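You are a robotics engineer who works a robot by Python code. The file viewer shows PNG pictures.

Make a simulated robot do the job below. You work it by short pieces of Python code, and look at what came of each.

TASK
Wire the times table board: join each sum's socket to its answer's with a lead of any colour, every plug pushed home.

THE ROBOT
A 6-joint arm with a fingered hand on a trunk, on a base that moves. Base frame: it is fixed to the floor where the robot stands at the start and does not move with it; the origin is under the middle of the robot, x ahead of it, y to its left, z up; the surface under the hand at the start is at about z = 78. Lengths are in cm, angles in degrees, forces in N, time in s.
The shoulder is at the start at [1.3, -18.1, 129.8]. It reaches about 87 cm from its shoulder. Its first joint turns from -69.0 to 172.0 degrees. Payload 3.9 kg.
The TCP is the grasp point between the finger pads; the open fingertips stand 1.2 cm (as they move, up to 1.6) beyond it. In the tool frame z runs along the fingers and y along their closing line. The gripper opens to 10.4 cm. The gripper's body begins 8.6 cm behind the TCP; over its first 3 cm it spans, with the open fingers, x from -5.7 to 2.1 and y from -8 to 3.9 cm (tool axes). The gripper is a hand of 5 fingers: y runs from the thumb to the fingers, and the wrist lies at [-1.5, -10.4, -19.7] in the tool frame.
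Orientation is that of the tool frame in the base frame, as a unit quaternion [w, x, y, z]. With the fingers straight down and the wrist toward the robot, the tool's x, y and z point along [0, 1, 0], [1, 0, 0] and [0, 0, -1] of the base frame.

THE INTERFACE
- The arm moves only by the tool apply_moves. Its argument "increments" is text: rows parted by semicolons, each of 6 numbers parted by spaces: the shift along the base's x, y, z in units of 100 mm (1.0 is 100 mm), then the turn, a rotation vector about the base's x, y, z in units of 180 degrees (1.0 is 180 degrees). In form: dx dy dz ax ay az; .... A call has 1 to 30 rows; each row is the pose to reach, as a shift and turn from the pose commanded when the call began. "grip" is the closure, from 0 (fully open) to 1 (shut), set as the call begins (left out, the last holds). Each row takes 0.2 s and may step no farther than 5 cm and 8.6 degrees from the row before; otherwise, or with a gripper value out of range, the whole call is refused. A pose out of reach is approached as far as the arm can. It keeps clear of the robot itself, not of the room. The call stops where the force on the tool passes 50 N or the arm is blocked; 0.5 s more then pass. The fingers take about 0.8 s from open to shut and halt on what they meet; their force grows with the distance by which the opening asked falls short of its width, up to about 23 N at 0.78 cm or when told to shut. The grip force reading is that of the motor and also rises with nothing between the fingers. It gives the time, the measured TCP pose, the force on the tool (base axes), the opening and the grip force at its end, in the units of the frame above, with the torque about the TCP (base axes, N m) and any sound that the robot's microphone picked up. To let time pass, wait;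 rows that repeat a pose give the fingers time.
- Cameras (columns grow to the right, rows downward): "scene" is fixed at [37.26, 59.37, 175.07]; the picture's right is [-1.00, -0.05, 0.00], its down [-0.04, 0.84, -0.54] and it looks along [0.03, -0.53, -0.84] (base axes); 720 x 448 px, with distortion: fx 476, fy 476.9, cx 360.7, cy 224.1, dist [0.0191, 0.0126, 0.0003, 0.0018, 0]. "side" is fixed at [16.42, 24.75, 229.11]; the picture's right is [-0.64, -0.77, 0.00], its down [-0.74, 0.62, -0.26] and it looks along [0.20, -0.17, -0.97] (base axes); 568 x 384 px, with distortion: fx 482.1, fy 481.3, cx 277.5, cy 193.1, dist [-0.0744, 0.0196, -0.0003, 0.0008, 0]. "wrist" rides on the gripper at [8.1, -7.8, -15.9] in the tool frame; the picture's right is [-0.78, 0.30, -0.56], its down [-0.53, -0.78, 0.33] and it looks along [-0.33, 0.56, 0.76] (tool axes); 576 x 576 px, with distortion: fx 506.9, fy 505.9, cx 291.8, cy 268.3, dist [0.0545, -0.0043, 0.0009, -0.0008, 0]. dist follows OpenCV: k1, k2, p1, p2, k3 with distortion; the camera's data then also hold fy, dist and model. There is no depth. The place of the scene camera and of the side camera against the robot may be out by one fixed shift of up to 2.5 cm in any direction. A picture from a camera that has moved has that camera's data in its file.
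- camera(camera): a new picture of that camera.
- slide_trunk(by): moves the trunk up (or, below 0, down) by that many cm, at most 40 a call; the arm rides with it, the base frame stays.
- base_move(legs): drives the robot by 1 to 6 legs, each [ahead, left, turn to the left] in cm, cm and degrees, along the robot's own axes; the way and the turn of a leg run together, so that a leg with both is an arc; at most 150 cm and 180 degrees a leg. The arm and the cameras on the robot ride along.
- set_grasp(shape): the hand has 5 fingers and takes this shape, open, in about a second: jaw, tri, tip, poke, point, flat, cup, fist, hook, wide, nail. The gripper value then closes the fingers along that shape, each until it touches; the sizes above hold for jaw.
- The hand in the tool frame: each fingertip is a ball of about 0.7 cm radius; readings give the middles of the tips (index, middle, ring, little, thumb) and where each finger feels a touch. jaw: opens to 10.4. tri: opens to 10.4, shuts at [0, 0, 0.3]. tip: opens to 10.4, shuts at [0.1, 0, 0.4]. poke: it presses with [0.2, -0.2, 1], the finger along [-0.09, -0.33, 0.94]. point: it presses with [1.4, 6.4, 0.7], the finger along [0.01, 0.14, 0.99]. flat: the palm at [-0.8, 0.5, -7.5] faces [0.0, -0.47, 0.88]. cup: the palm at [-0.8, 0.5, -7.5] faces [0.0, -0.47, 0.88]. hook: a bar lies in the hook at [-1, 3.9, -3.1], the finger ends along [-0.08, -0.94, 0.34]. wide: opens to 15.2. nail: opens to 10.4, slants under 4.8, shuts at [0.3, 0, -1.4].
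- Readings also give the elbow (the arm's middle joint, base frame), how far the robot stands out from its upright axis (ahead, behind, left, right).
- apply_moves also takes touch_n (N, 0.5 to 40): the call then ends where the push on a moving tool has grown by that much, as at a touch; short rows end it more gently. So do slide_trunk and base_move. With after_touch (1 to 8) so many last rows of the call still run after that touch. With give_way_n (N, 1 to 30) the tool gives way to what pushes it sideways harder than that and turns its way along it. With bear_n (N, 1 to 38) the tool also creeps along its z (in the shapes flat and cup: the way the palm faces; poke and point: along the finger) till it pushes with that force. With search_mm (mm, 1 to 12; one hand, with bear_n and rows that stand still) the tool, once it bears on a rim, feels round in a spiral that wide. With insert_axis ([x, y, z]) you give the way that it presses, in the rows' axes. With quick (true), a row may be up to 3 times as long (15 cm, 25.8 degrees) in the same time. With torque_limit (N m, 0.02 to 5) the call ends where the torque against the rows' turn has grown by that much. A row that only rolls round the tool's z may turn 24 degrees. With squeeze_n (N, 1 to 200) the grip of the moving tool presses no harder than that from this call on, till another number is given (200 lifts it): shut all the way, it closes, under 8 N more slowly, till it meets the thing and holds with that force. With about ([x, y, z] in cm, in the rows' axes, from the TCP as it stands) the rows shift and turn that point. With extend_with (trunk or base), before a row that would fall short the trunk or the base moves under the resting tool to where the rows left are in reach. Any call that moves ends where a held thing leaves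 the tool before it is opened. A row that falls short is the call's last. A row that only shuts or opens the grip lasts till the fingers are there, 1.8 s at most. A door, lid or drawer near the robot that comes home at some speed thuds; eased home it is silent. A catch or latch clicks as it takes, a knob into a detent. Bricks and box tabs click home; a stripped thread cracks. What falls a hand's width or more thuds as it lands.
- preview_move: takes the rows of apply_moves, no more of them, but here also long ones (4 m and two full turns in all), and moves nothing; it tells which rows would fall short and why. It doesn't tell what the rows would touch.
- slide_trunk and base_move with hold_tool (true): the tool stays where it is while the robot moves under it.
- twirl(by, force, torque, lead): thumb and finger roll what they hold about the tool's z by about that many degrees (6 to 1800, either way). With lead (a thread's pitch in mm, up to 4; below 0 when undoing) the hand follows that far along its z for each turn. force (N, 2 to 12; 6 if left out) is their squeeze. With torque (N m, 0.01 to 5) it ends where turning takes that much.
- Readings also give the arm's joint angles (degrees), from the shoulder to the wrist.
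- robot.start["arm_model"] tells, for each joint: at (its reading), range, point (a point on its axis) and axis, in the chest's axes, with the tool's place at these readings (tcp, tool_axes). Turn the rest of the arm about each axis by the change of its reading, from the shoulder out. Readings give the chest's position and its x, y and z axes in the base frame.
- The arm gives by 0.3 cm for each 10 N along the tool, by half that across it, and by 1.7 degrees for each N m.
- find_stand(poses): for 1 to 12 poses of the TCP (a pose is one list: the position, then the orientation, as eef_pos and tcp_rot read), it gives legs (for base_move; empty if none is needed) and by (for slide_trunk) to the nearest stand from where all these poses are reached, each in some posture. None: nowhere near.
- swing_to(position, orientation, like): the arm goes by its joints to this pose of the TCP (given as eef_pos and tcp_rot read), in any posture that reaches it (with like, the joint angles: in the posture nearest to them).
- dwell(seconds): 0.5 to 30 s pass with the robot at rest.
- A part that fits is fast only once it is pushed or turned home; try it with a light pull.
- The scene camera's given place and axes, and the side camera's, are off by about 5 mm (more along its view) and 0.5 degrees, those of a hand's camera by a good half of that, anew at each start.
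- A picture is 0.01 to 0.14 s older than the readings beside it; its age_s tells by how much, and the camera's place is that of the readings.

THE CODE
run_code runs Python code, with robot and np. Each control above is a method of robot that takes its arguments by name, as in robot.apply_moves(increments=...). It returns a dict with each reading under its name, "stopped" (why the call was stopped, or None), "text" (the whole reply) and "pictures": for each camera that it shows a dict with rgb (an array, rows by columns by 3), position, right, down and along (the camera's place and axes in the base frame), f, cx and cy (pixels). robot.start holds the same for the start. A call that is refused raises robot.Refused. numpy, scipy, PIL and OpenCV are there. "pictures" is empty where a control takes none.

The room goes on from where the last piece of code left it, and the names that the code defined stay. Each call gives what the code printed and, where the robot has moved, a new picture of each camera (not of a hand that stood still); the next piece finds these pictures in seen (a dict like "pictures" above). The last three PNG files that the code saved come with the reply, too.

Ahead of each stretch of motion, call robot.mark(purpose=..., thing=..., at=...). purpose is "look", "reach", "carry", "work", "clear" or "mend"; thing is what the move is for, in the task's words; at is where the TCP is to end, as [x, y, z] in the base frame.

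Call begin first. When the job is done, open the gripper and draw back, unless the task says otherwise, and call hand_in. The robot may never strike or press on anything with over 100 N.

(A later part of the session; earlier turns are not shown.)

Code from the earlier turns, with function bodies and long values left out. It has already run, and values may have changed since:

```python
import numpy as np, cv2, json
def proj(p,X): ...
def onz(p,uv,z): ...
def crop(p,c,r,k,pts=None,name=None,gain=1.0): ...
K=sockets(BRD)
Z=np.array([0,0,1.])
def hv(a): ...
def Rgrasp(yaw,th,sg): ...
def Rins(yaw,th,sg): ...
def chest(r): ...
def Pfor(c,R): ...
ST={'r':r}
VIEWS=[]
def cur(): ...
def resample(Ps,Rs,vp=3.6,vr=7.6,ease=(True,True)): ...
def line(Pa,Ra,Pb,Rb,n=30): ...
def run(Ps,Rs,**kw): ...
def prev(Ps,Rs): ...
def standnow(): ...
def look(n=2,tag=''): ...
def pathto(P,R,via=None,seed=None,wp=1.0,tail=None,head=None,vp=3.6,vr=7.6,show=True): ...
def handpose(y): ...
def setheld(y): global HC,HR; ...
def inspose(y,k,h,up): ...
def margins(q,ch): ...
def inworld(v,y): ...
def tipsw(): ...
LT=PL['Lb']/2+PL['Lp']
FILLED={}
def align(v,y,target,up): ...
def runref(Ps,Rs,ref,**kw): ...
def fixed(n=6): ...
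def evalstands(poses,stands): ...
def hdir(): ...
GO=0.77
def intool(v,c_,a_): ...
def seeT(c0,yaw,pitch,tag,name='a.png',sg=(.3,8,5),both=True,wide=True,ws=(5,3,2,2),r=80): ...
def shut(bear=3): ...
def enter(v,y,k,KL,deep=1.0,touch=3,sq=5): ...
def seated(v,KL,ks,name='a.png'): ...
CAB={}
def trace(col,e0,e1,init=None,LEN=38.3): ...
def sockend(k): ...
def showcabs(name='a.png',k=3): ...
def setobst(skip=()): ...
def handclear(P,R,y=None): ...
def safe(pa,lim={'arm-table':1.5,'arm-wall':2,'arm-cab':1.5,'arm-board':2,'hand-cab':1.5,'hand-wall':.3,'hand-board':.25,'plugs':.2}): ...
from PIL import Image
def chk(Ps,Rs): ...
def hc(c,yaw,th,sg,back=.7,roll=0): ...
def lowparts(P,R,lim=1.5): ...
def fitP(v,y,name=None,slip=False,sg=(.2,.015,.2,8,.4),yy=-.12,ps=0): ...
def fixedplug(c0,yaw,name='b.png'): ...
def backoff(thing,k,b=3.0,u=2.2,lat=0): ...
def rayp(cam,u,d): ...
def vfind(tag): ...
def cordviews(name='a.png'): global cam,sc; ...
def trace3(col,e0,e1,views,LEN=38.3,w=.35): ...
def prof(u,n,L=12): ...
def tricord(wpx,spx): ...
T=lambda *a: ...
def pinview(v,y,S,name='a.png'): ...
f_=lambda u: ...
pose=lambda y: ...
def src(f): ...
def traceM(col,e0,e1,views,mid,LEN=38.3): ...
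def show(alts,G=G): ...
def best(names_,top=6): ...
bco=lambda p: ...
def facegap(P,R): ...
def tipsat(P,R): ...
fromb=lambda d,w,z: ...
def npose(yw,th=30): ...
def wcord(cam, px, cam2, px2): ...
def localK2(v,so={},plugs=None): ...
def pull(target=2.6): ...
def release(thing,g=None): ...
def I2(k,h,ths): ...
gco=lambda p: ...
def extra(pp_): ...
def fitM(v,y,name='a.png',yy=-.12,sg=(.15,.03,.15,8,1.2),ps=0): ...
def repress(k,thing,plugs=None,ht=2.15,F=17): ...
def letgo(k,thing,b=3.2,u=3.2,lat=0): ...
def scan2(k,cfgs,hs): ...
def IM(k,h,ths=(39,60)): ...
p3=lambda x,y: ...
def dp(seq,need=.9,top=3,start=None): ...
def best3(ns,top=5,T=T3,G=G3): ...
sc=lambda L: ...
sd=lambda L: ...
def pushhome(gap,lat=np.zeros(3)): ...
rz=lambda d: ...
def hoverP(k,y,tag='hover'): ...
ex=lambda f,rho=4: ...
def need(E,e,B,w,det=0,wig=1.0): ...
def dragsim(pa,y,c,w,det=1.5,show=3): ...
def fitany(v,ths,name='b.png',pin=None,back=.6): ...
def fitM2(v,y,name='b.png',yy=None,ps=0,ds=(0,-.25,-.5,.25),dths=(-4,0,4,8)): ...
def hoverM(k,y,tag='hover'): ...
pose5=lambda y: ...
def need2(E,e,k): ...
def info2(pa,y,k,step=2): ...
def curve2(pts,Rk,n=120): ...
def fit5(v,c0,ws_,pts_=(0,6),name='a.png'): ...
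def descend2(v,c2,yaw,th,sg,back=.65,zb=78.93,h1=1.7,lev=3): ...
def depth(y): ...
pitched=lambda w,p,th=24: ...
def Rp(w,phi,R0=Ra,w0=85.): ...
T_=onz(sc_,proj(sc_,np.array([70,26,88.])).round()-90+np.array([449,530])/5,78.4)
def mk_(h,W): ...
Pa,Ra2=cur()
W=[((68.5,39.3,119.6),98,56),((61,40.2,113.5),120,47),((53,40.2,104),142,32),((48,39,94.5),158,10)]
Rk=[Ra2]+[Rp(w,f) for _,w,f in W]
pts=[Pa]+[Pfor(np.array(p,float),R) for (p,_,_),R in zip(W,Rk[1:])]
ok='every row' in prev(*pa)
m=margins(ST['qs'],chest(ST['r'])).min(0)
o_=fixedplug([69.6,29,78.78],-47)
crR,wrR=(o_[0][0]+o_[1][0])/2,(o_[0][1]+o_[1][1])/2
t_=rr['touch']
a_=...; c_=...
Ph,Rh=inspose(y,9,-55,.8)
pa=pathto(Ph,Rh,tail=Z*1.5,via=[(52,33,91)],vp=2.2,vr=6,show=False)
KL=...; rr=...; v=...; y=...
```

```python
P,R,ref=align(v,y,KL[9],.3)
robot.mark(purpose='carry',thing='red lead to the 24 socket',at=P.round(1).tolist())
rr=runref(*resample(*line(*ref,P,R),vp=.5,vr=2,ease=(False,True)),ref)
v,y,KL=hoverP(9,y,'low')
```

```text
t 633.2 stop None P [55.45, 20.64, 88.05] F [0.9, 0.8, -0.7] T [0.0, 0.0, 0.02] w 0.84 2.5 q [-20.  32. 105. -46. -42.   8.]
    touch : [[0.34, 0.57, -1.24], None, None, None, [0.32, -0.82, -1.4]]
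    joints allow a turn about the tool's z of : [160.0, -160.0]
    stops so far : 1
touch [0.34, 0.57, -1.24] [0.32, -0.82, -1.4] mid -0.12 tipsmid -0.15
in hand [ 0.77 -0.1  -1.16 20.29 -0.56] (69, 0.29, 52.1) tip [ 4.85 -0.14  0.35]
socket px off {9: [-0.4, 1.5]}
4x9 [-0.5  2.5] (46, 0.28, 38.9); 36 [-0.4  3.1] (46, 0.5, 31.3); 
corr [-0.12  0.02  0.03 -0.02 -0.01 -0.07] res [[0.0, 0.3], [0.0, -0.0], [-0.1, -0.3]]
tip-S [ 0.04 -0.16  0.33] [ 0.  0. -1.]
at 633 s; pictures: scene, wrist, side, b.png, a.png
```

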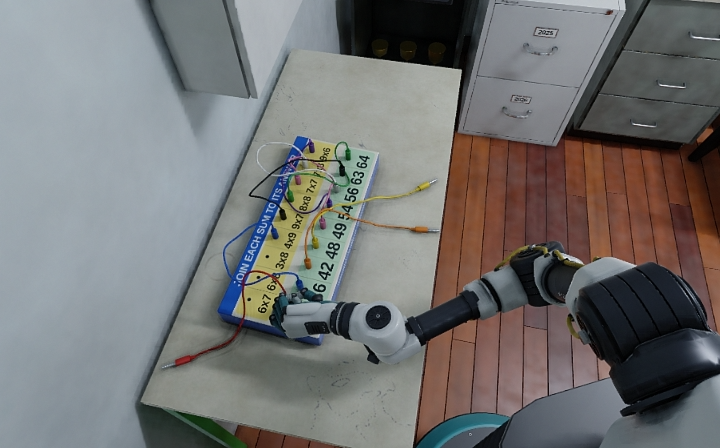

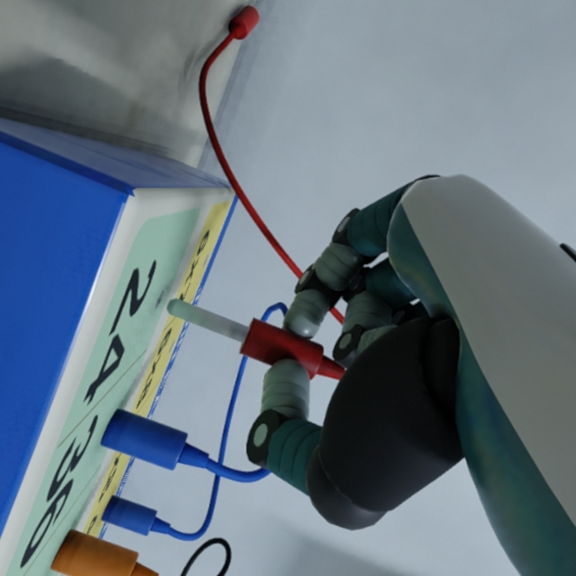

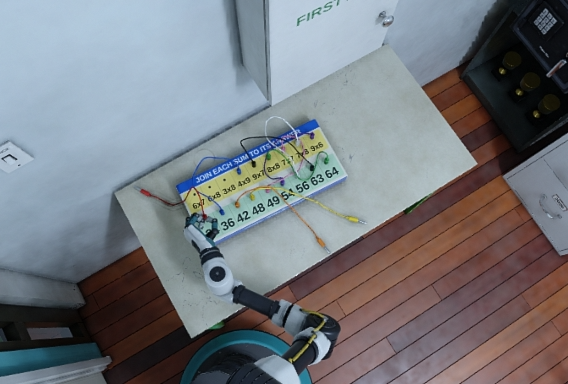

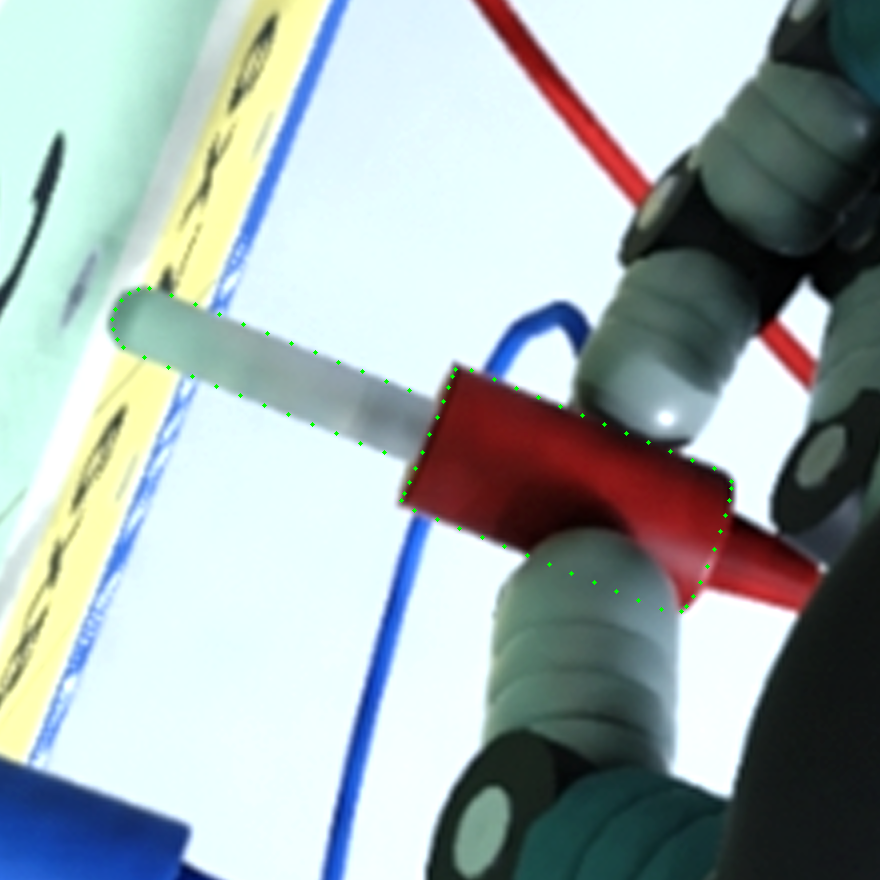

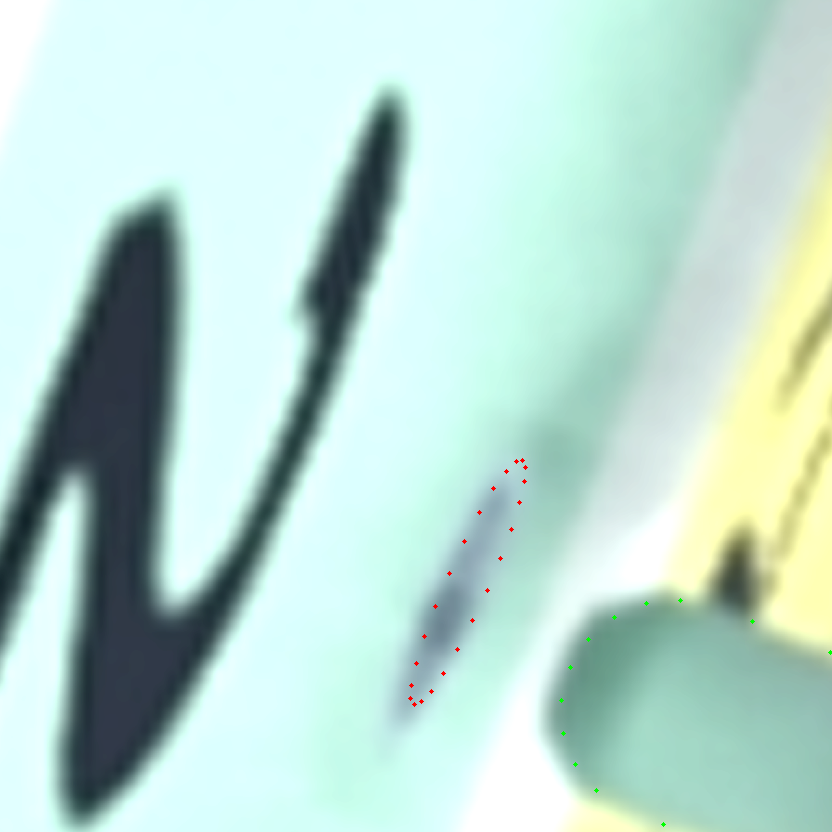

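```python
rr=enter(v,y,9,KL,deep=1.0)
v,y,KL=hoverP(9,y,'in')
```

```text
t 635.6 stop None P [55.57, 20.81, 86.72] F [-0.4, 0.6, 0.0] T [0.0, 0.02, -0.01] w 0.84 3.3 q [-19.  30. 103. -49. -40.   9.]
    touch : [[0.38, 0.65, -1.32], None, None, None, [0.27, -0.8, -1.4]]
    joints allow a turn about the tool's z of : [160.0, -170.0]
    stops so far : 1
below touch pose [-0.26 -0.04  1.11]
touch [0.38, 0.65, -1.32] [0.27, -0.8, -1.4] mid -0.08 tipsmid -0.15
in hand [ 0.73 -0.08 -1.11 21.6  -0.55] (66, 0.48, 44.2) tip [ 4.78 -0.12  0.49]
socket px off {}
4x9 [-0.2  0.6] (46, 0.25, 38.2); 36 [-0. -0.] (44, 0.48, 34.2); 
corr [-0.    0.03 -0.   -0.01 -0.   -0.06] res [[0.0, -0.2], [-0.0, 0.2]]
tip-S [ 0.04 -0.02 -0.88] [ 0.01 -0.02 -1.  ]
at 636 s; pictures: scene, wrist, side, b.png, a.png
```

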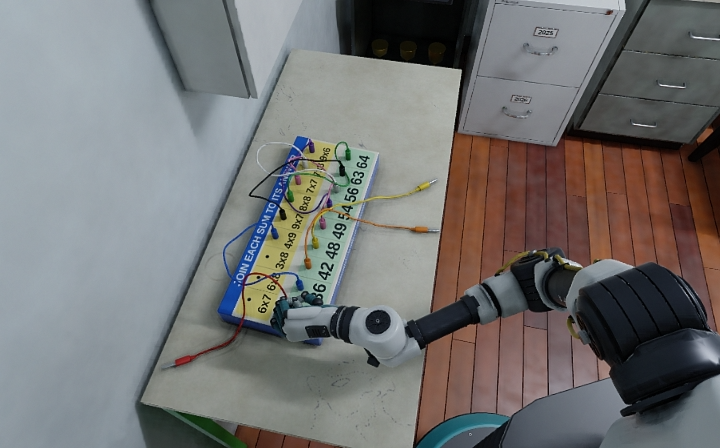

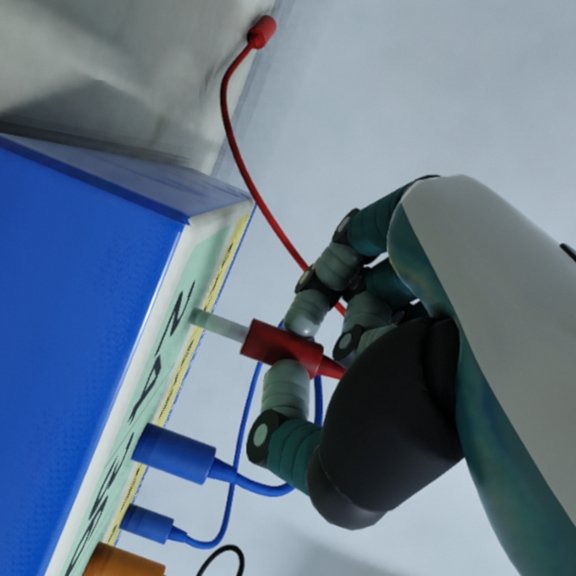

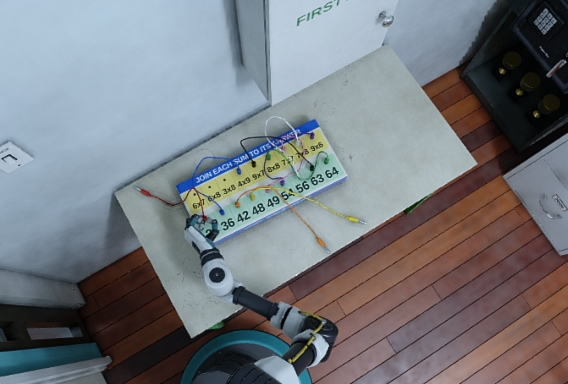

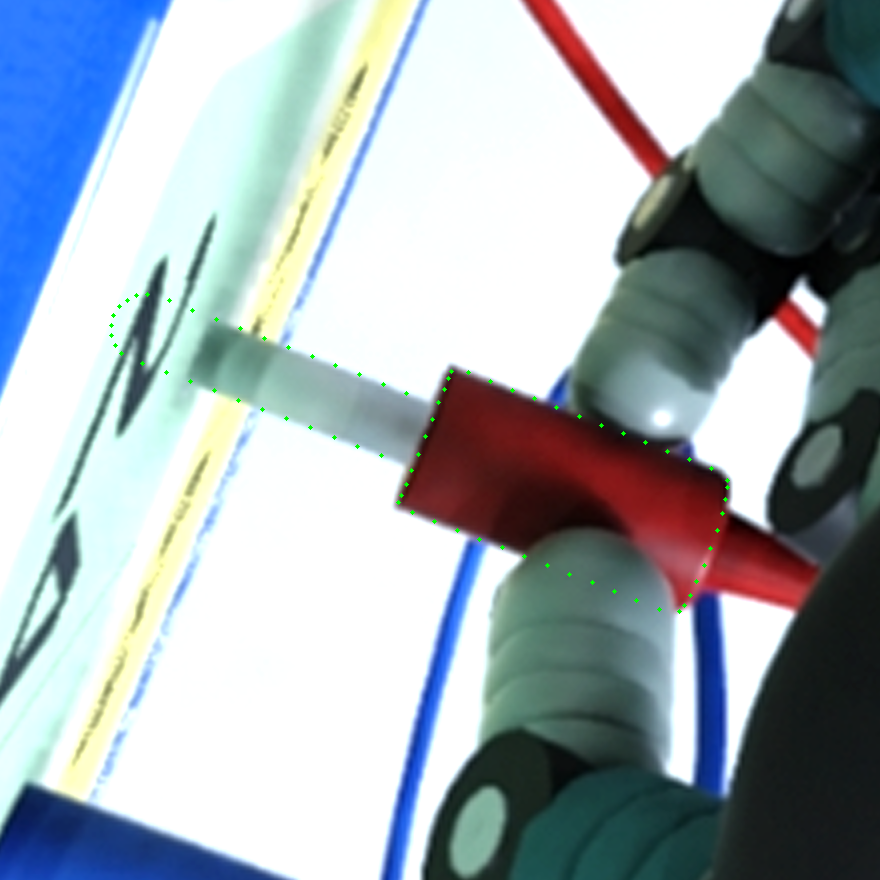

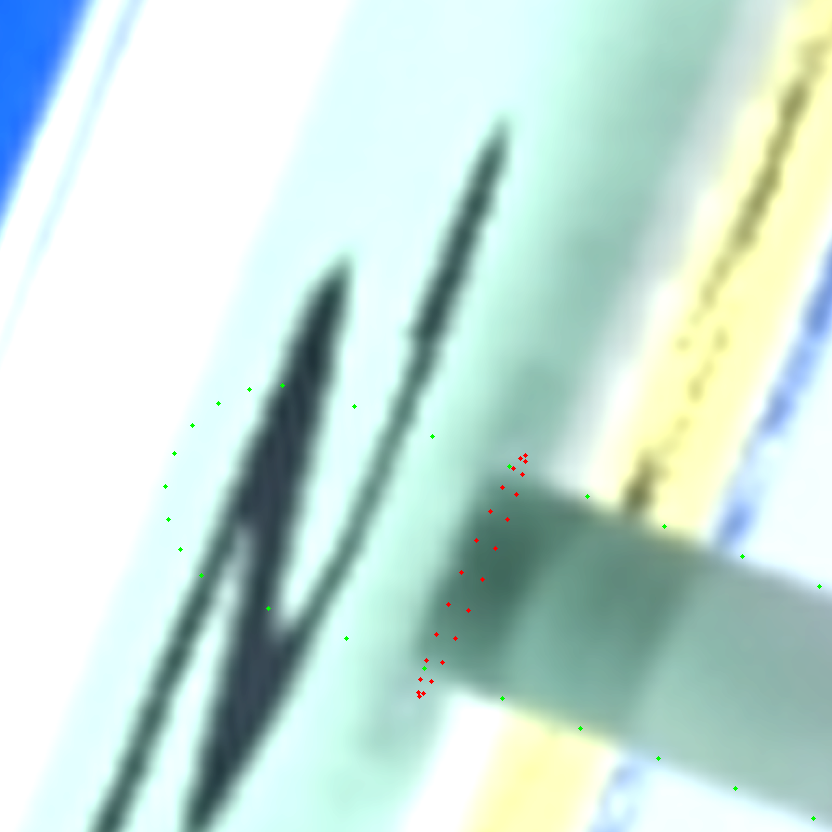

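```python
cw,aw=inworld(v,y);lat=KL[9]-(cw-aw*.5);lat[2]=0;gap=(cw+aw*1.35)[2]-KL[9][2];print(lat,gap,handclear(cur()[0]-Z*2.8,cur()[1]))
robot.mark(purpose='work',thing='red plug into the 24 socket: push home',at=(cur()[0]-Z*gap).round(1).tolist())
ok=pushhome(gap,np.clip(lat,-.1,.1));print(ok)
v=look(3,'red 24 pushed');KL=localK2(v,{});seated(v,KL,[9])
```

```text
[ 0.02 -0.1   0.  ] 2.115330802317459 [ 1.68 22.46  0.46  2.7   4.31]
t 639.2 stop None P [55.47, 20.82, 84.35] F [-1.0, -1.2, 10.2] T [0.09, 0.07, 0.05] w 0.63 19.6 q [-18.  29.  97. -54. -37.  15.]
    touch : [[0.37, 0.46, -1.09], None, None, None, [0.23, -0.84, -1.27]]
    joints allow a turn about the tool's z of : [150.0, -180.0]
    heard : snap
    stops so far : 1
t 639.9 stop None P [55.45, 20.81, 84.21] F [-0.8, -2.5, 14.3] T [0.17, 0.07, 0.05] w 0.6 20.3 q [-18.  28.  97. -54. -37.  14.]
    touch : [[0.4, 0.51, -1.09], None, None, None, [0.29, -0.81, -1.38]]
    joints allow a turn about the tool's z of : [150.0, -180.0]
    stops so far : 1
t 640.8 stop None P [55.48, 20.82, 84.08] F [-3.9, -2.9, 14.7] T [0.15, 0.03, 0.03] w 0.6 19.9 q [-18.  29.  97. -55. -36.  15.]
    touch : [[0.43, 0.48, -1.05], None, None, None, [0.28, -0.75, -1.35]]
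    joints allow a turn about the tool's z of : [150.0, -180.0]
    stops so far : 1
pushed 2.64 heard ['snap', None, None] tips z [84.13 84.52]
True
4x9 [-1.9  1.7] (33, 0.27, 20.8); 36 [-1.5  1.3] (29, 0.32, 20.5); 
corr [-0.04  0.01 -0.02  0.06  0.04 -0.13] res [[0.3, -0.2], [-0.2, 0.1]]
24 gap [ 0.33 -0.   -0.  ] (11, 0.24, 9.4)
at 641 s; pictures: scene, wrist, side, a.png
```

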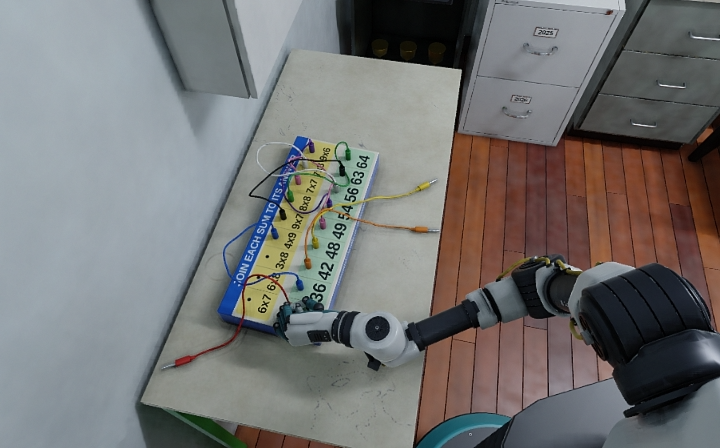

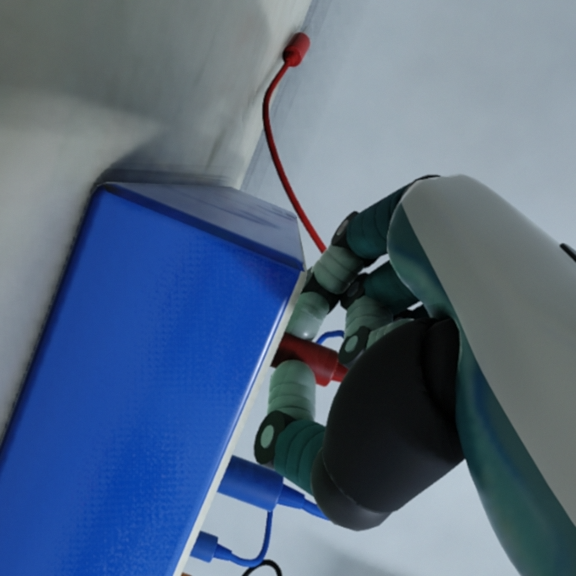

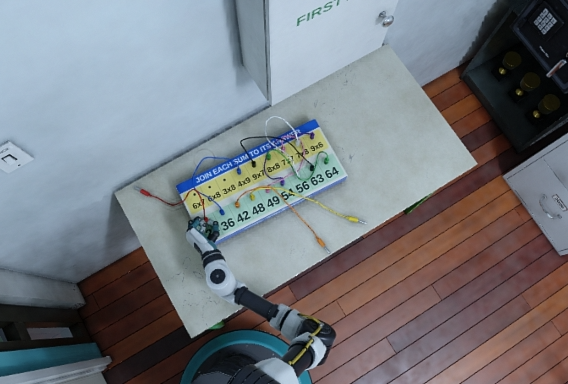

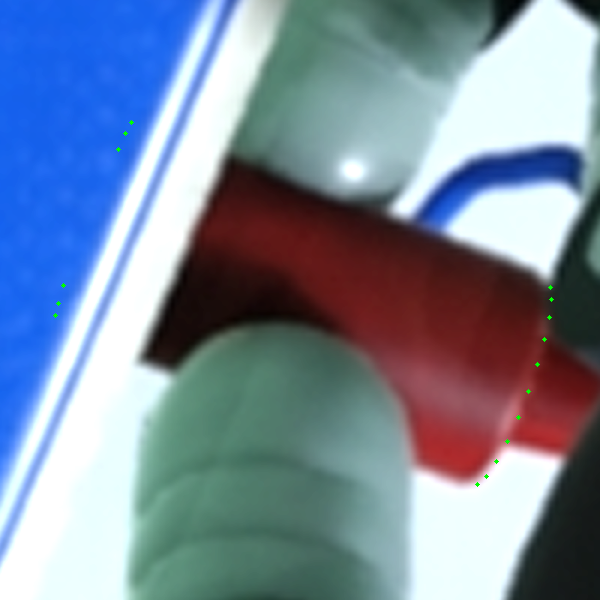

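```python
FILLED[9]='red';setheld(None)
v=letgo(9,'red plug in the 24 socket',3.2,3.6)
sc_,sd_=fixed(6)
o_=fixedplug([75.5,33,78.78],22);crR,wrR=(o_[0][0]+o_[1][0])/2,(o_[0][1]+o_[1][1])/2
ims=[crop(c_,proj(c_,np.array([65,25,84.])),80,6,gain=1.2)[0] for c_ in(sc_,sd_)];Image.fromarray(np.hstack(ims)).save('b.png')
```

```text
t 641.6 stop None P [55.52, 20.78, 83.76] F [0.5, 0.1, 0.5] T [-0.02, -0.01, 0.0] w 2.5 0.1 q [-18.  29.  97. -55. -36.  15.]
    joints allow a turn about the tool's z of : [150.0, -180.0]
    stops so far : 1
t 643.0 stop None P [53.57, 23.36, 87.67] F [1.0, 0.8, 0.1] T [0.0, -0.01, -0.03] w 2.5 0.0 q [-20.  26. 108. -49. -42.   3.]
    joints allow a turn about the tool's z of : [160.0, -160.0]
    stops so far : 1
socket px off {}
4x9 [0.7 1.8] (46, 0.25, 39.5); 36 [1.6 2.1] (46, 0.29, 37.8); 
corr [-0.02 -0.02  0.08 -0.01 -0.02 -0.06] res [[0.2, -0.1], [-0.2, -0.0]]
24 gap [ 0.01 -0.01 -0.02] (46, 0.52, 34.5)
scene [74.87 32.73 78.78] 9.0 (34, 0.49, 22.5)
side [76.11 33.02 78.78] 13.7 (42, 0.25, 31.4)
at 643 s; pictures: scene, wrist, side, a.png, b.png
```

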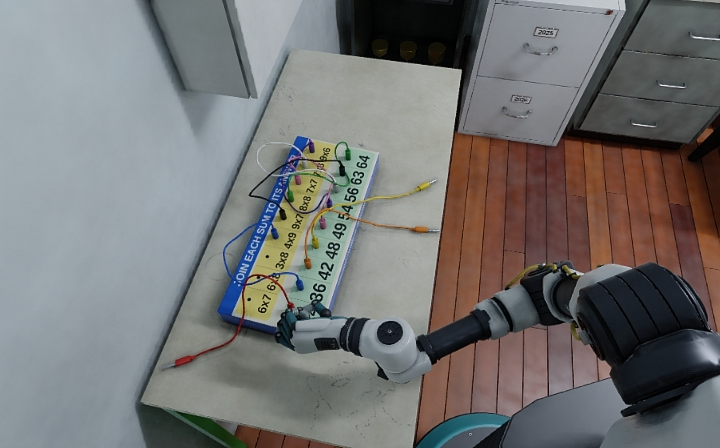

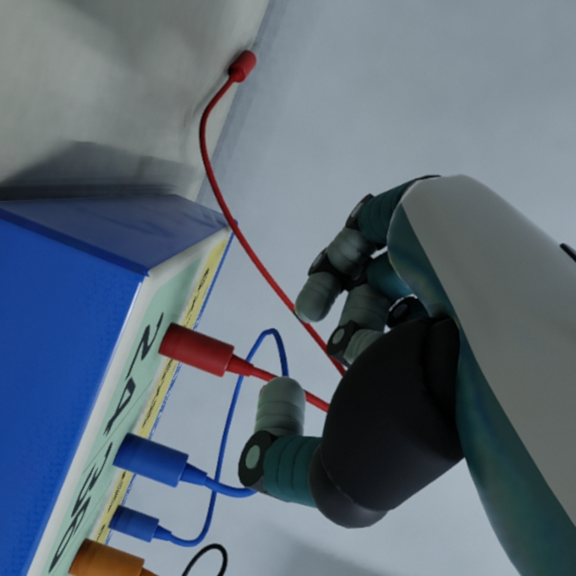

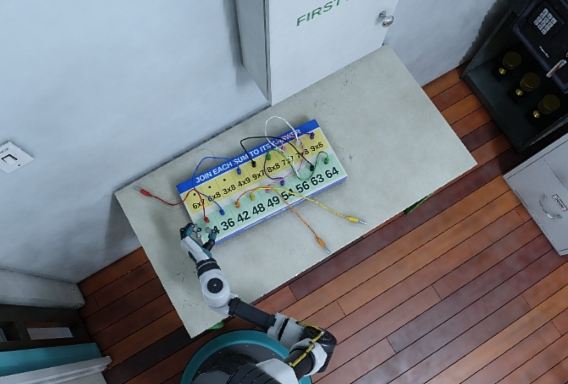

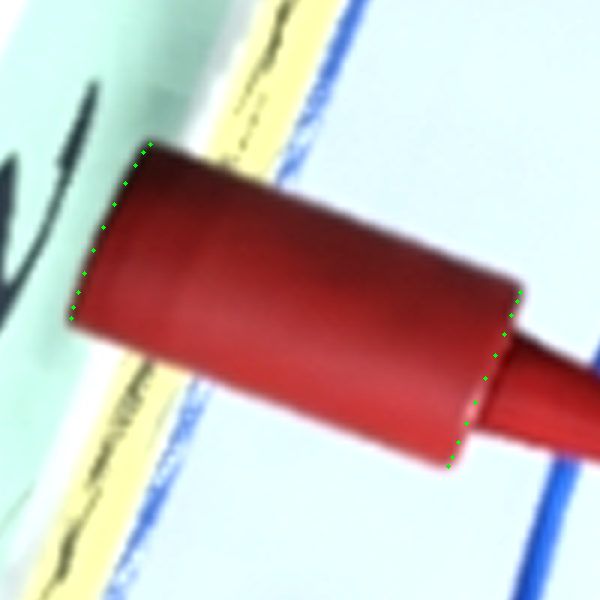

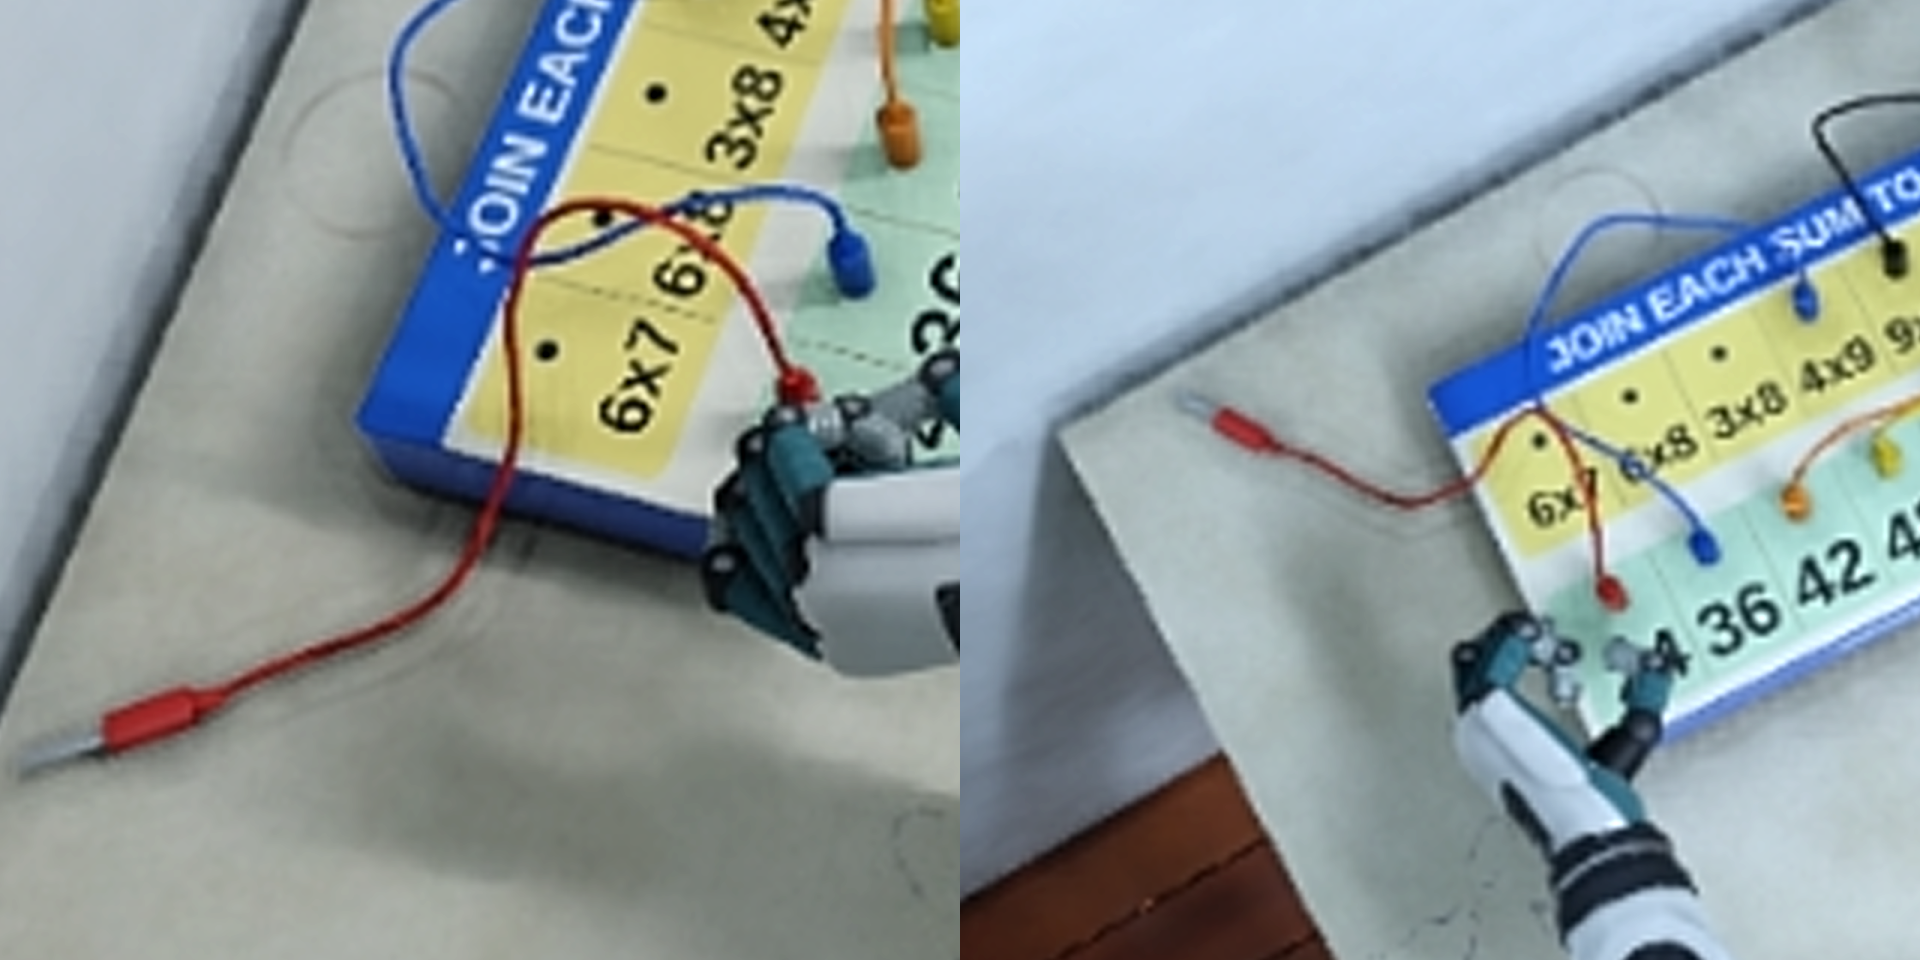

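```python
cam=sc_;u0=proj(cam,np.array([65,25,84.])).round()-80
pA=onz(cam,u0+np.array([150,718])/6-.5,78.78);pB=onz(cam,u0+np.array([20,762])/6-.5,78.78);print(pA,pB,np.degrees(np.arctan2(*(pB-pA)[1::-1])))
o_=fixedplug(pA,np.degrees(np.arctan2(*(pB-pA)[1::-1])));crR,wrR=(o_[0][0]+o_[1][0])/2,(o_[0][1]+o_[1][1])/2
trace('red',sockend(9),(crR-hv(wrR)*1.35,-hv(wrR)));print(CAB['red'][::3].round(1).tolist());showcabs('a.png')
setobst()
for sg,ths in((1,(20,30)),(-1,(30,42,50,58))):
    for th in ths:
        R=Rgrasp(wrR,th,sg);P=Pfor(np.r_[crR[:2],78.93]-hv(wrR)*.6,R);s1,q1=evalstands([(P,R)],[tuple(standnow()),(*standnow()[:3],-10)]);print(sg,th,handclear(P,R).round(1),s1.round(1),q1[0].round().tolist())
scan2(2,[(1,25,2.2),(1,35,2.2),(1,50,2.2),(-1,42,4.2),(-1,50,4.2),(-1,60,2.2)],range(-130,11,10))
```

```text
[76.23 31.61 78.78] [80.2  33.22 78.78] 22.02365228122794
scene [76.17 31.67 78.78] 21.4 (71, 0.24, 65.0)
side [76.06 31.68 78.78] 21.5 (79, 0.28, 62.7)
red cost 10 top [58.8 19.3 93.3]
[[54.6, 21.8, 85.8], [54.7, 21.6, 88.5], [55.2, 21.1, 90.9], [56.7, 20.2, 92.6], [58.8, 19.3, 93.3], [61.0, 18.8, 92.7], [62.7, 19.0, 90.9], [63.7, 19.9, 88.5], [64.1, 21.5, 86.3], [64.2, 23.3, 84.2], [64.8, 25.2, 82.4], [66.2, 26.7, 80.7], [68.3, 28.1, 79.4], [70.7, 29.3, 78.8], [73.2, 30.5, 78.8]]
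1 20 [ 0.1  3.7  3.7 13.5  0.7] [[1.3 2.6]] [[47.0, 12.0, 24.0, -33.0, -50.0, 104.0], [43.0, 12.0, 41.0, -28.0, -62.0, 96.0]]
1 30 [ 0.1  4.   3.  12.1  0.2] [[2.1 2. ]] [[38.0, 12.0, 36.0, -33.0, -46.0, 110.0], [36.0, 13.0, 50.0, -27.0, -56.0, 102.0]]
-1 30 [ 0.2  3.8  3.5  8.5 -0.9] [[-9. -9.]] [[0.0, 0.0, 0.0, 0.0, 0.0, 0.0], [0.0, 0.0, 0.0, 0.0, 0.0, 0.0]]
-1 42 [ 0.2  3.9  0.1  6.8 -0.3] [[-9. -9.]] [[0.0, 0.0, 0.0, 0.0, 0.0, 0.0], [0.0, 0.0, 0.0, 0.0, 0.0, 0.0]]
-1 50 [ 0.2  4.  -2.3  6.2  1.1] [[-9. -9.]] [[0.0, 0.0, 0.0, 0.0, 0.0, 0.0], [0.0, 0.0, 0.0, 0.0, 0.0, 0.0]]
-1 58 [ 0.2  4.1 -4.8  6.5  0.7] [[-9. -9.]] [[0.0, 0.0, 0.0, 0.0, 0.0, 0.0], [0.0, 0.0, 0.0, 0.0, 0.0, 0.0]]
3x8 P 25 -130:1.6 -120:1.6 -110:1.6 -100:1.1 -90:-0.3 -80:-0.6 -70:-0.6 -60:0.1 -50:0.9 -40:1.3 -30:0.7 -20:0.2 -10:-0.5 0:-0.6 10:-0.6
3x8 P 35 -130:1.6 -120:1.6 -110:1.6 -100:1.6 -90:1.6 -80:1.6 -70:1.6 -60:1.6 -50:1.6 -40:1.5 -30:0.8 -20:0.2 -10:-0.3 0:-0.4 10:-0.2
3x8 P 50 -130:1.6 -120:1.6 -110:1.6 -100:1.6 -90:1.6 -80:1.6 -70:1.6 -60:1.6 -50:1.6 -40:1.4 -30:0.7 -20:0.1 -10:-0.2 0:-0.2 10:0.2
3x8 M 42 -130:2.2 -120:2.2 -110:2.2 -100:2.2 -90:2.2 -80:2.2 -70:2.2 -60:2.2 -50:1.6 -40:1.8 -30:1.5 -20:1.0 -10:0.9 0:0.9 10:0.9
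3x8 M 50 -130:2.9 -120:2.9 -110:2.9 -100:2.9 -90:2.9 -80:2.9 -70:2.9 -60:2.9 -50:2.6 -40:2.0 -30:1.5 -20:1.1 -10:0.9 0:1.0 10:1.1
3x8 M 60 -130:1.5 -120:1.5 -110:1.5 -100:1.5 -90:1.5 -80:1.5 -70:1.5 -60:1.5 -50:1.5 -40:1.3 -30:0.8 -20:0.4 -10:0.1 0:-0.2 10:0.1
at 643 s; pictures: a.png
```

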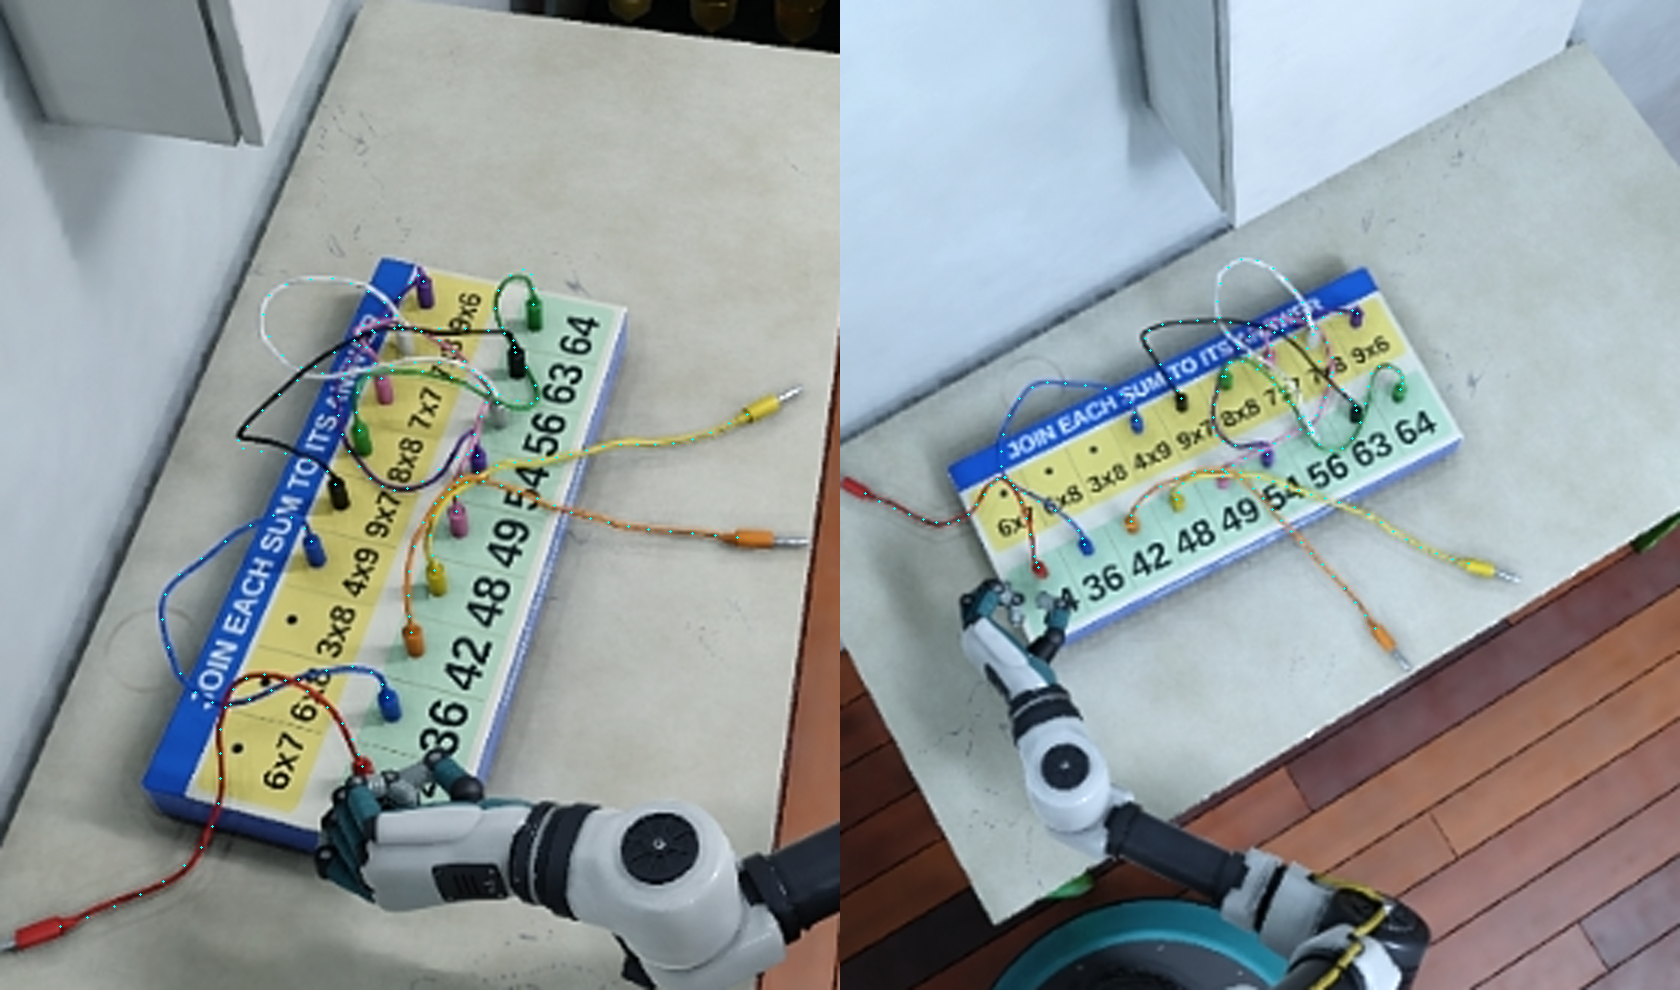

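```python
st=tuple(standnow());setobst(skip=('red',))
for th in(28,31,34):
    R=Rgrasp(wrR,th,1);P=Pfor(np.r_[crR[:2],78.93]-hv(wrR)*.6,R);print(th,handclear(P,R).round(1),lowparts(P,R,1.2))
for th in(28,32):
  for h in(-125,-115,-105,-95,-85,-75,-50):
    R=Rins(h,th,1);ps=[(Pfor(K[2]+Z*u,R),R) for u in(6,2.0)];s1,q1=evalstands(ps,[st]);print(th,h,s1.ravel().round(1),q1[1,0].round(),handclear(*ps[1]).round(1))
```

```text
28 [ 0.1  3.9  3.1 12.4  9.3] [([76.3, 29.5], 0.13, 0.7), ([74.8, 33.2], 0.15, 0.7), ([76.6, 28.1], 0.32, 0.8), ([72.9, 28.3], 0.5, 0.9), ([71.0, 28.5], 0.68, 0.8), ([73.6, 35.1], 0.71, 0.8), ([72.3, 30.2], 0.97, 0.8), ([75.0, 27.9], 0.98, 0.9), ([74.1, 30.4], 1.03, 0.8), ([70.8, 29.8], 1.13, 0.7)]
31 [ 0.1  4.   3.  12.   9.3] [([76.3, 29.5], 0.12, 0.7), ([74.8, 33.2], 0.15, 0.7), ([76.6, 28.1], 0.3, 0.8), ([72.9, 28.3], 0.31, 0.9), ([70.9, 28.5], 0.39, 0.8), ([73.6, 35.1], 0.68, 0.8), ([72.2, 30.1], 0.78, 0.8), ([70.7, 29.8], 0.86, 0.7), ([75.0, 27.9], 0.89, 0.9), ([74.1, 30.4], 0.94, 0.8)]
34 [ 0.1  4.1  2.9 11.7  9. ] [([70.9, 28.5], 0.11, 0.8), ([72.9, 28.3], 0.12, 0.9), ([76.3, 29.5], 0.12, 0.7), ([74.8, 33.2], 0.14, 0.7), ([76.6, 28.1], 0.29, 0.8), ([70.7, 29.8], 0.59, 0.7), ([72.2, 30.1], 0.59, 0.8), ([73.5, 35.1], 0.65, 0.8), ([74.9, 27.9], 0.79, 0.9), ([74.0, 30.4], 0.84, 0.8)]
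28 -125 [2.7 1.4] [ 37.  23.  32. -52. -76.  33.] [ 5.1 10.3  1.4  3.3 -0.2]
28 -115 [2.4 1.1] [ 27.  24.  47. -49. -73.  25.] [ 5.1 10.6  1.4  3.7 -0.8]
28 -105 [2.2 0.7] [ 19.  26.  58. -45. -67.  20.] [ 5.1 10.7  1.4  3.2 -1.6]
28 -95 [2.  0.4] [ 12.  29.  67. -41. -60.  16.] [ 5.1 11.1  0.9  2.5 -2.1]
28 -85 [1.9 0.3] [  5.  32.  73. -37. -53.  13.] [ 5.1 11.6  0.1  2.3 -2. ]
28 -75 [2.  0.4] [ -1.  36.  77. -33. -44.  12.] [ 5.1 12.2  0.1  2.1 -2.3]
28 -50 [0.7 0.7] [-14.  49.  76. -39. -15.  26.] [ 5.1 14.   1.3  1.3 -0.8]
32 -125 [3.  1.7] [ 35.  24.  37. -47. -77.  31.] [ 6.4 10.4  1.4  3.3  0.2]
32 -115 [2.8 1.4] [ 26.  25.  51. -44. -73.  24.] [ 6.4 10.6  1.4  3.7 -0.5]
32 -105 [2.6 1.1] [ 18.  27.  61. -40. -67.  19.] [ 6.4 10.8  1.4  3.8 -1. ]
32 -95 [2.5 0.8] [ 11.  30.  69. -36. -61.  15.] [ 6.4 11.1  1.4  3.  -1.7]
32 -85 [2.4 0.8] [  5.  34.  75. -31. -54.  12.] [ 6.4 11.6  1.4  2.7 -2.2]
32 -75 [2.5 0.9] [ -1.  38.  79. -26. -45.  10.] [ 6.4 12.2  1.4  2.7 -1.9]
32 -50 [0.7 0.8] [-14.  50.  80. -21. -17.  12.] [ 6.4 13.9  1.4  2.  -0.4]
at 643 s; pictures: none, as the robot has not moved
```

```python
setobst()
R1=Rgrasp(wrR,30,1);P1=Pfor(np.r_[crR[:2],78.93]-hv(wrR)*.6+Z*2.8,R1)
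pa=pathto(P1,R1,via=[(60,30,89),(70,32,86)],tail=Z*2.0,vp=3.2);ok=safe(pa)
for p,R in list(zip(*pa))[::2]:print(p.round(1),handclear(p,R).round(1))
if ok and min(handclear(p,R)[4] for p,R in zip(*pa))>.6:
    robot.mark(purpose='reach',thing='red lead (second plug)',at=P1.round(1).tolist())
    rr=run(*pa,grip=GO)
    c2,a2,yT=seeT(crR,wrR,0,'red R',sg=(.4,8,3))
```

```text
q0 [-20.  26. 107. -49. -42.   5.] q1 [ 36.  13.  52. -27. -57. 102.]
arm-table 6.2, arm-wall 13.7, arm-cab 40.4, arm-board 11.1, hand-table 4.9, hand-wall 4.0, hand-cab 39.0, hand-board 4.2, self 2.9, plugs 3.0, joint 36.1, -j6 41.8, elbow 52.1, det 12.0
[[53.6, 23.4, 87.7], [55.7, 26.2, 88.4], [58.1, 28.5, 88.9], [60.9, 30.0, 88.8], [64.1, 30.8, 88.2], [67.5, 31.0, 87.2], [70.9, 31.1, 85.8], [73.9, 31.5, 84.0]]
22 rows; preview: every row is in reach
[53.8 23.7 87.8] [ 5.8 24.6  4.3  3.   2.9]
[55.2 25.5 88.3] [ 7.5 23.3  4.5  3.6  3.5]
[57.  27.5 88.7] [ 9.6 21.6  4.6  5.2  5.2]
[59.  29.2 88.9] [ 9.6 19.6  5.4  6.7  6.8]
[61.5 30.2 88.7] [ 9.4 17.1  6.5  8.4  7.3]
[64.2 30.8 88.2] [ 9.  14.3  7.6  9.6  7.7]
[67.2 31.  87.3] [ 8.4 11.2  7.9 10.5  6.6]
[70.2 31.1 86.1] [ 7.7  8.4  6.2 10.5  5.6]
[73.  31.4 84.6] [ 6.7  6.1  5.  11.3  5.5]
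[75.3 31.7 83. ] [ 5.4  4.4  4.9 12.6  4.9]
[76.1 31.6 81.2] [ 3.7  4.   4.3 12.7  3.1]
t 648.4 stop None P [76.19, 31.54, 80.16] F [-0.1, 0.7, -0.1] T [0.05, 0.01, -0.03] w 2.5 0.0 q [ 35.  13.  49. -28. -54. 103.]
    joints allow a turn about the tool's z of : [40.0, -60.0]
    stops so far : 1
red R plug [76.05 31.49 78.81] yaw 22.5 pitch -1.6 (70, 0.5, 47.9) in tool [-0.67  0.16  1.04 28.16 -0.9 ]
at 648 s; pictures: scene, wrist, side, a.png
```

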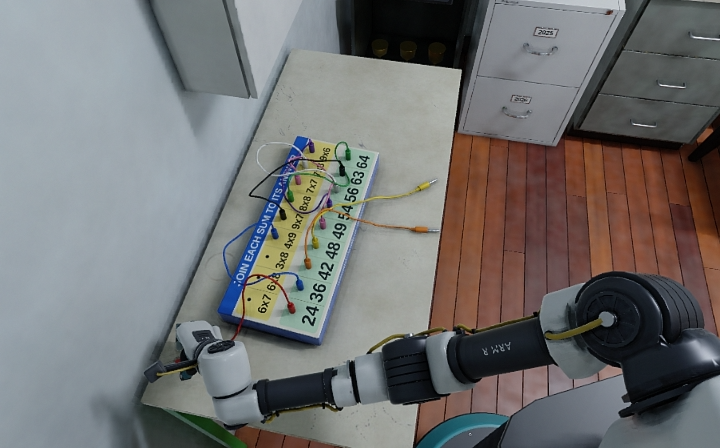

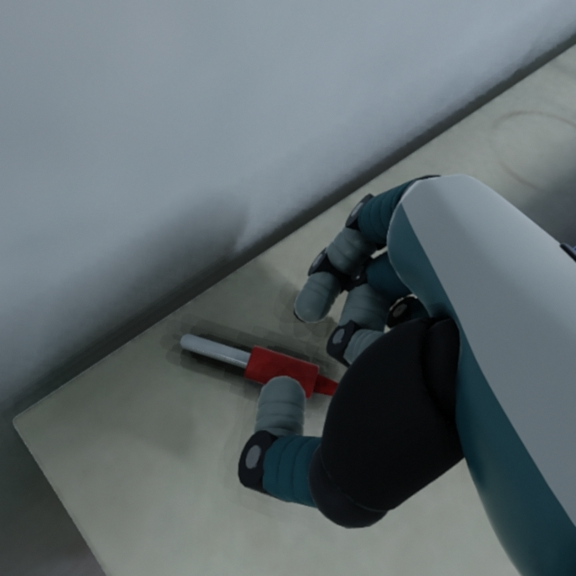

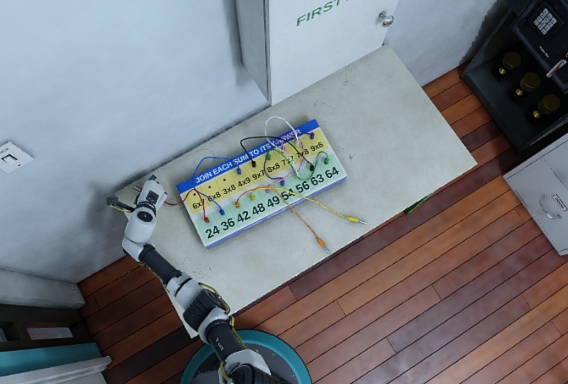

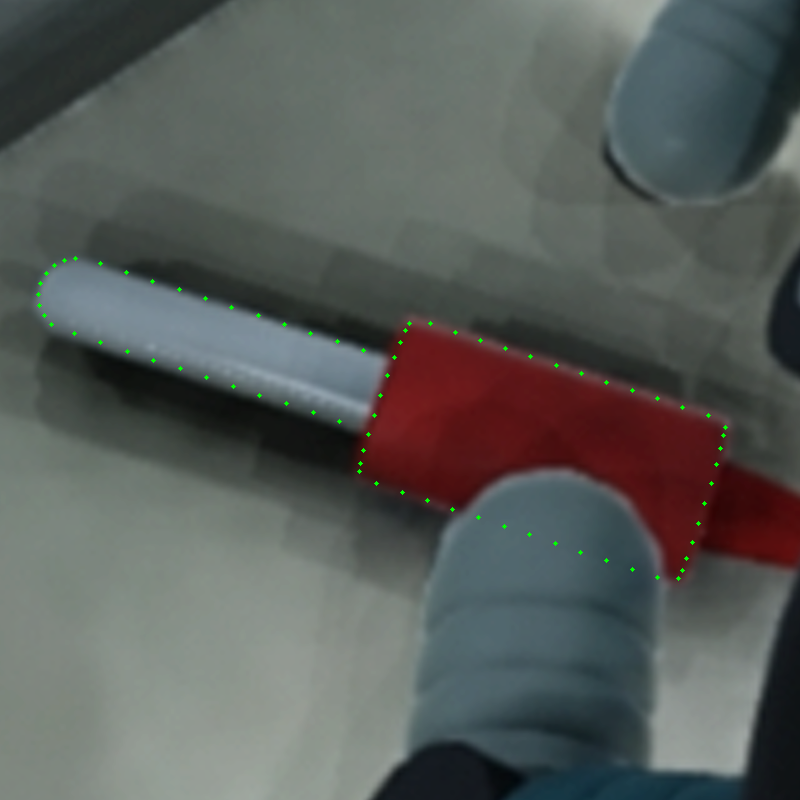

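```python
v=VIEWS[-1]
R=Rgrasp(22,29,1);P=Pfor(np.r_[c2[:2],78.93]-hv(22)*.6,R)
robot.mark(purpose='reach',thing='red lead (second plug)',at=P.round(1).tolist())
rr=descend2(v,c2,22,29,1,back=.65)
if not rr['stopped'] or tipsw()[[0,4],2].max()<79.15:
    rr=shut(4)
    v=look(3,'red R held');y0=intool(v,c2,a2);t_=rr['touch'];y=fitP(v,y0,'a.png',yy=(t_[0][1]+t_[4][1])/2);depth(y);setheld(y)
```

```text
clear [ 0.1  4.   3.  12.1  0.2] y axis z 0.052
t 650.5 stop None P [76.14, 31.17, 77.74] F [0.3, -0.6, -0.1] T [-0.03, 0.0, 0.0] w 2.5 0.1 q [ 36.  12.  41. -35. -49. 109.]
    joints allow a turn about the tool's z of : [30.0, -50.0]
    stops so far : 1
[75.99 31.28 77.6 ] [[76.37, 29.21, 79.17], [74.94, 32.89, 79.08]]
t 653.1 stop None P [76.15, 31.32, 77.56] F [0.9, -0.5, 4.3] T [-0.04, 0.01, 0.01] w 0.85 5.1 q [ 36.  12.  40. -36. -48. 110.]
    mean force : [0.72, -0.33, 3.6]
    touch : [[0.29, 0.56, -1.08], None, None, None, [0.27, -0.77, -1.23]]
    joints allow a turn about the tool's z of : [30.0, -50.0]
    stops so far : 1
[0.39, 0.99, -1.41] [0.3, -1.23, -1.41] [[76.17109222031426, 30.3390655356191, 79.02888484736958], [75.27567143281472, 32.366686765363305, 78.87567335300865]]
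in hand [ 0.77 -0.11 -0.96 30.46 -0.22] (64, 0.44, 42.1) tip [ 4.52 -0.13  1.24]
axis beyond tips 0.17, centre ahead 0.60
at 653 s; pictures: scene, wrist, side, a.png
```

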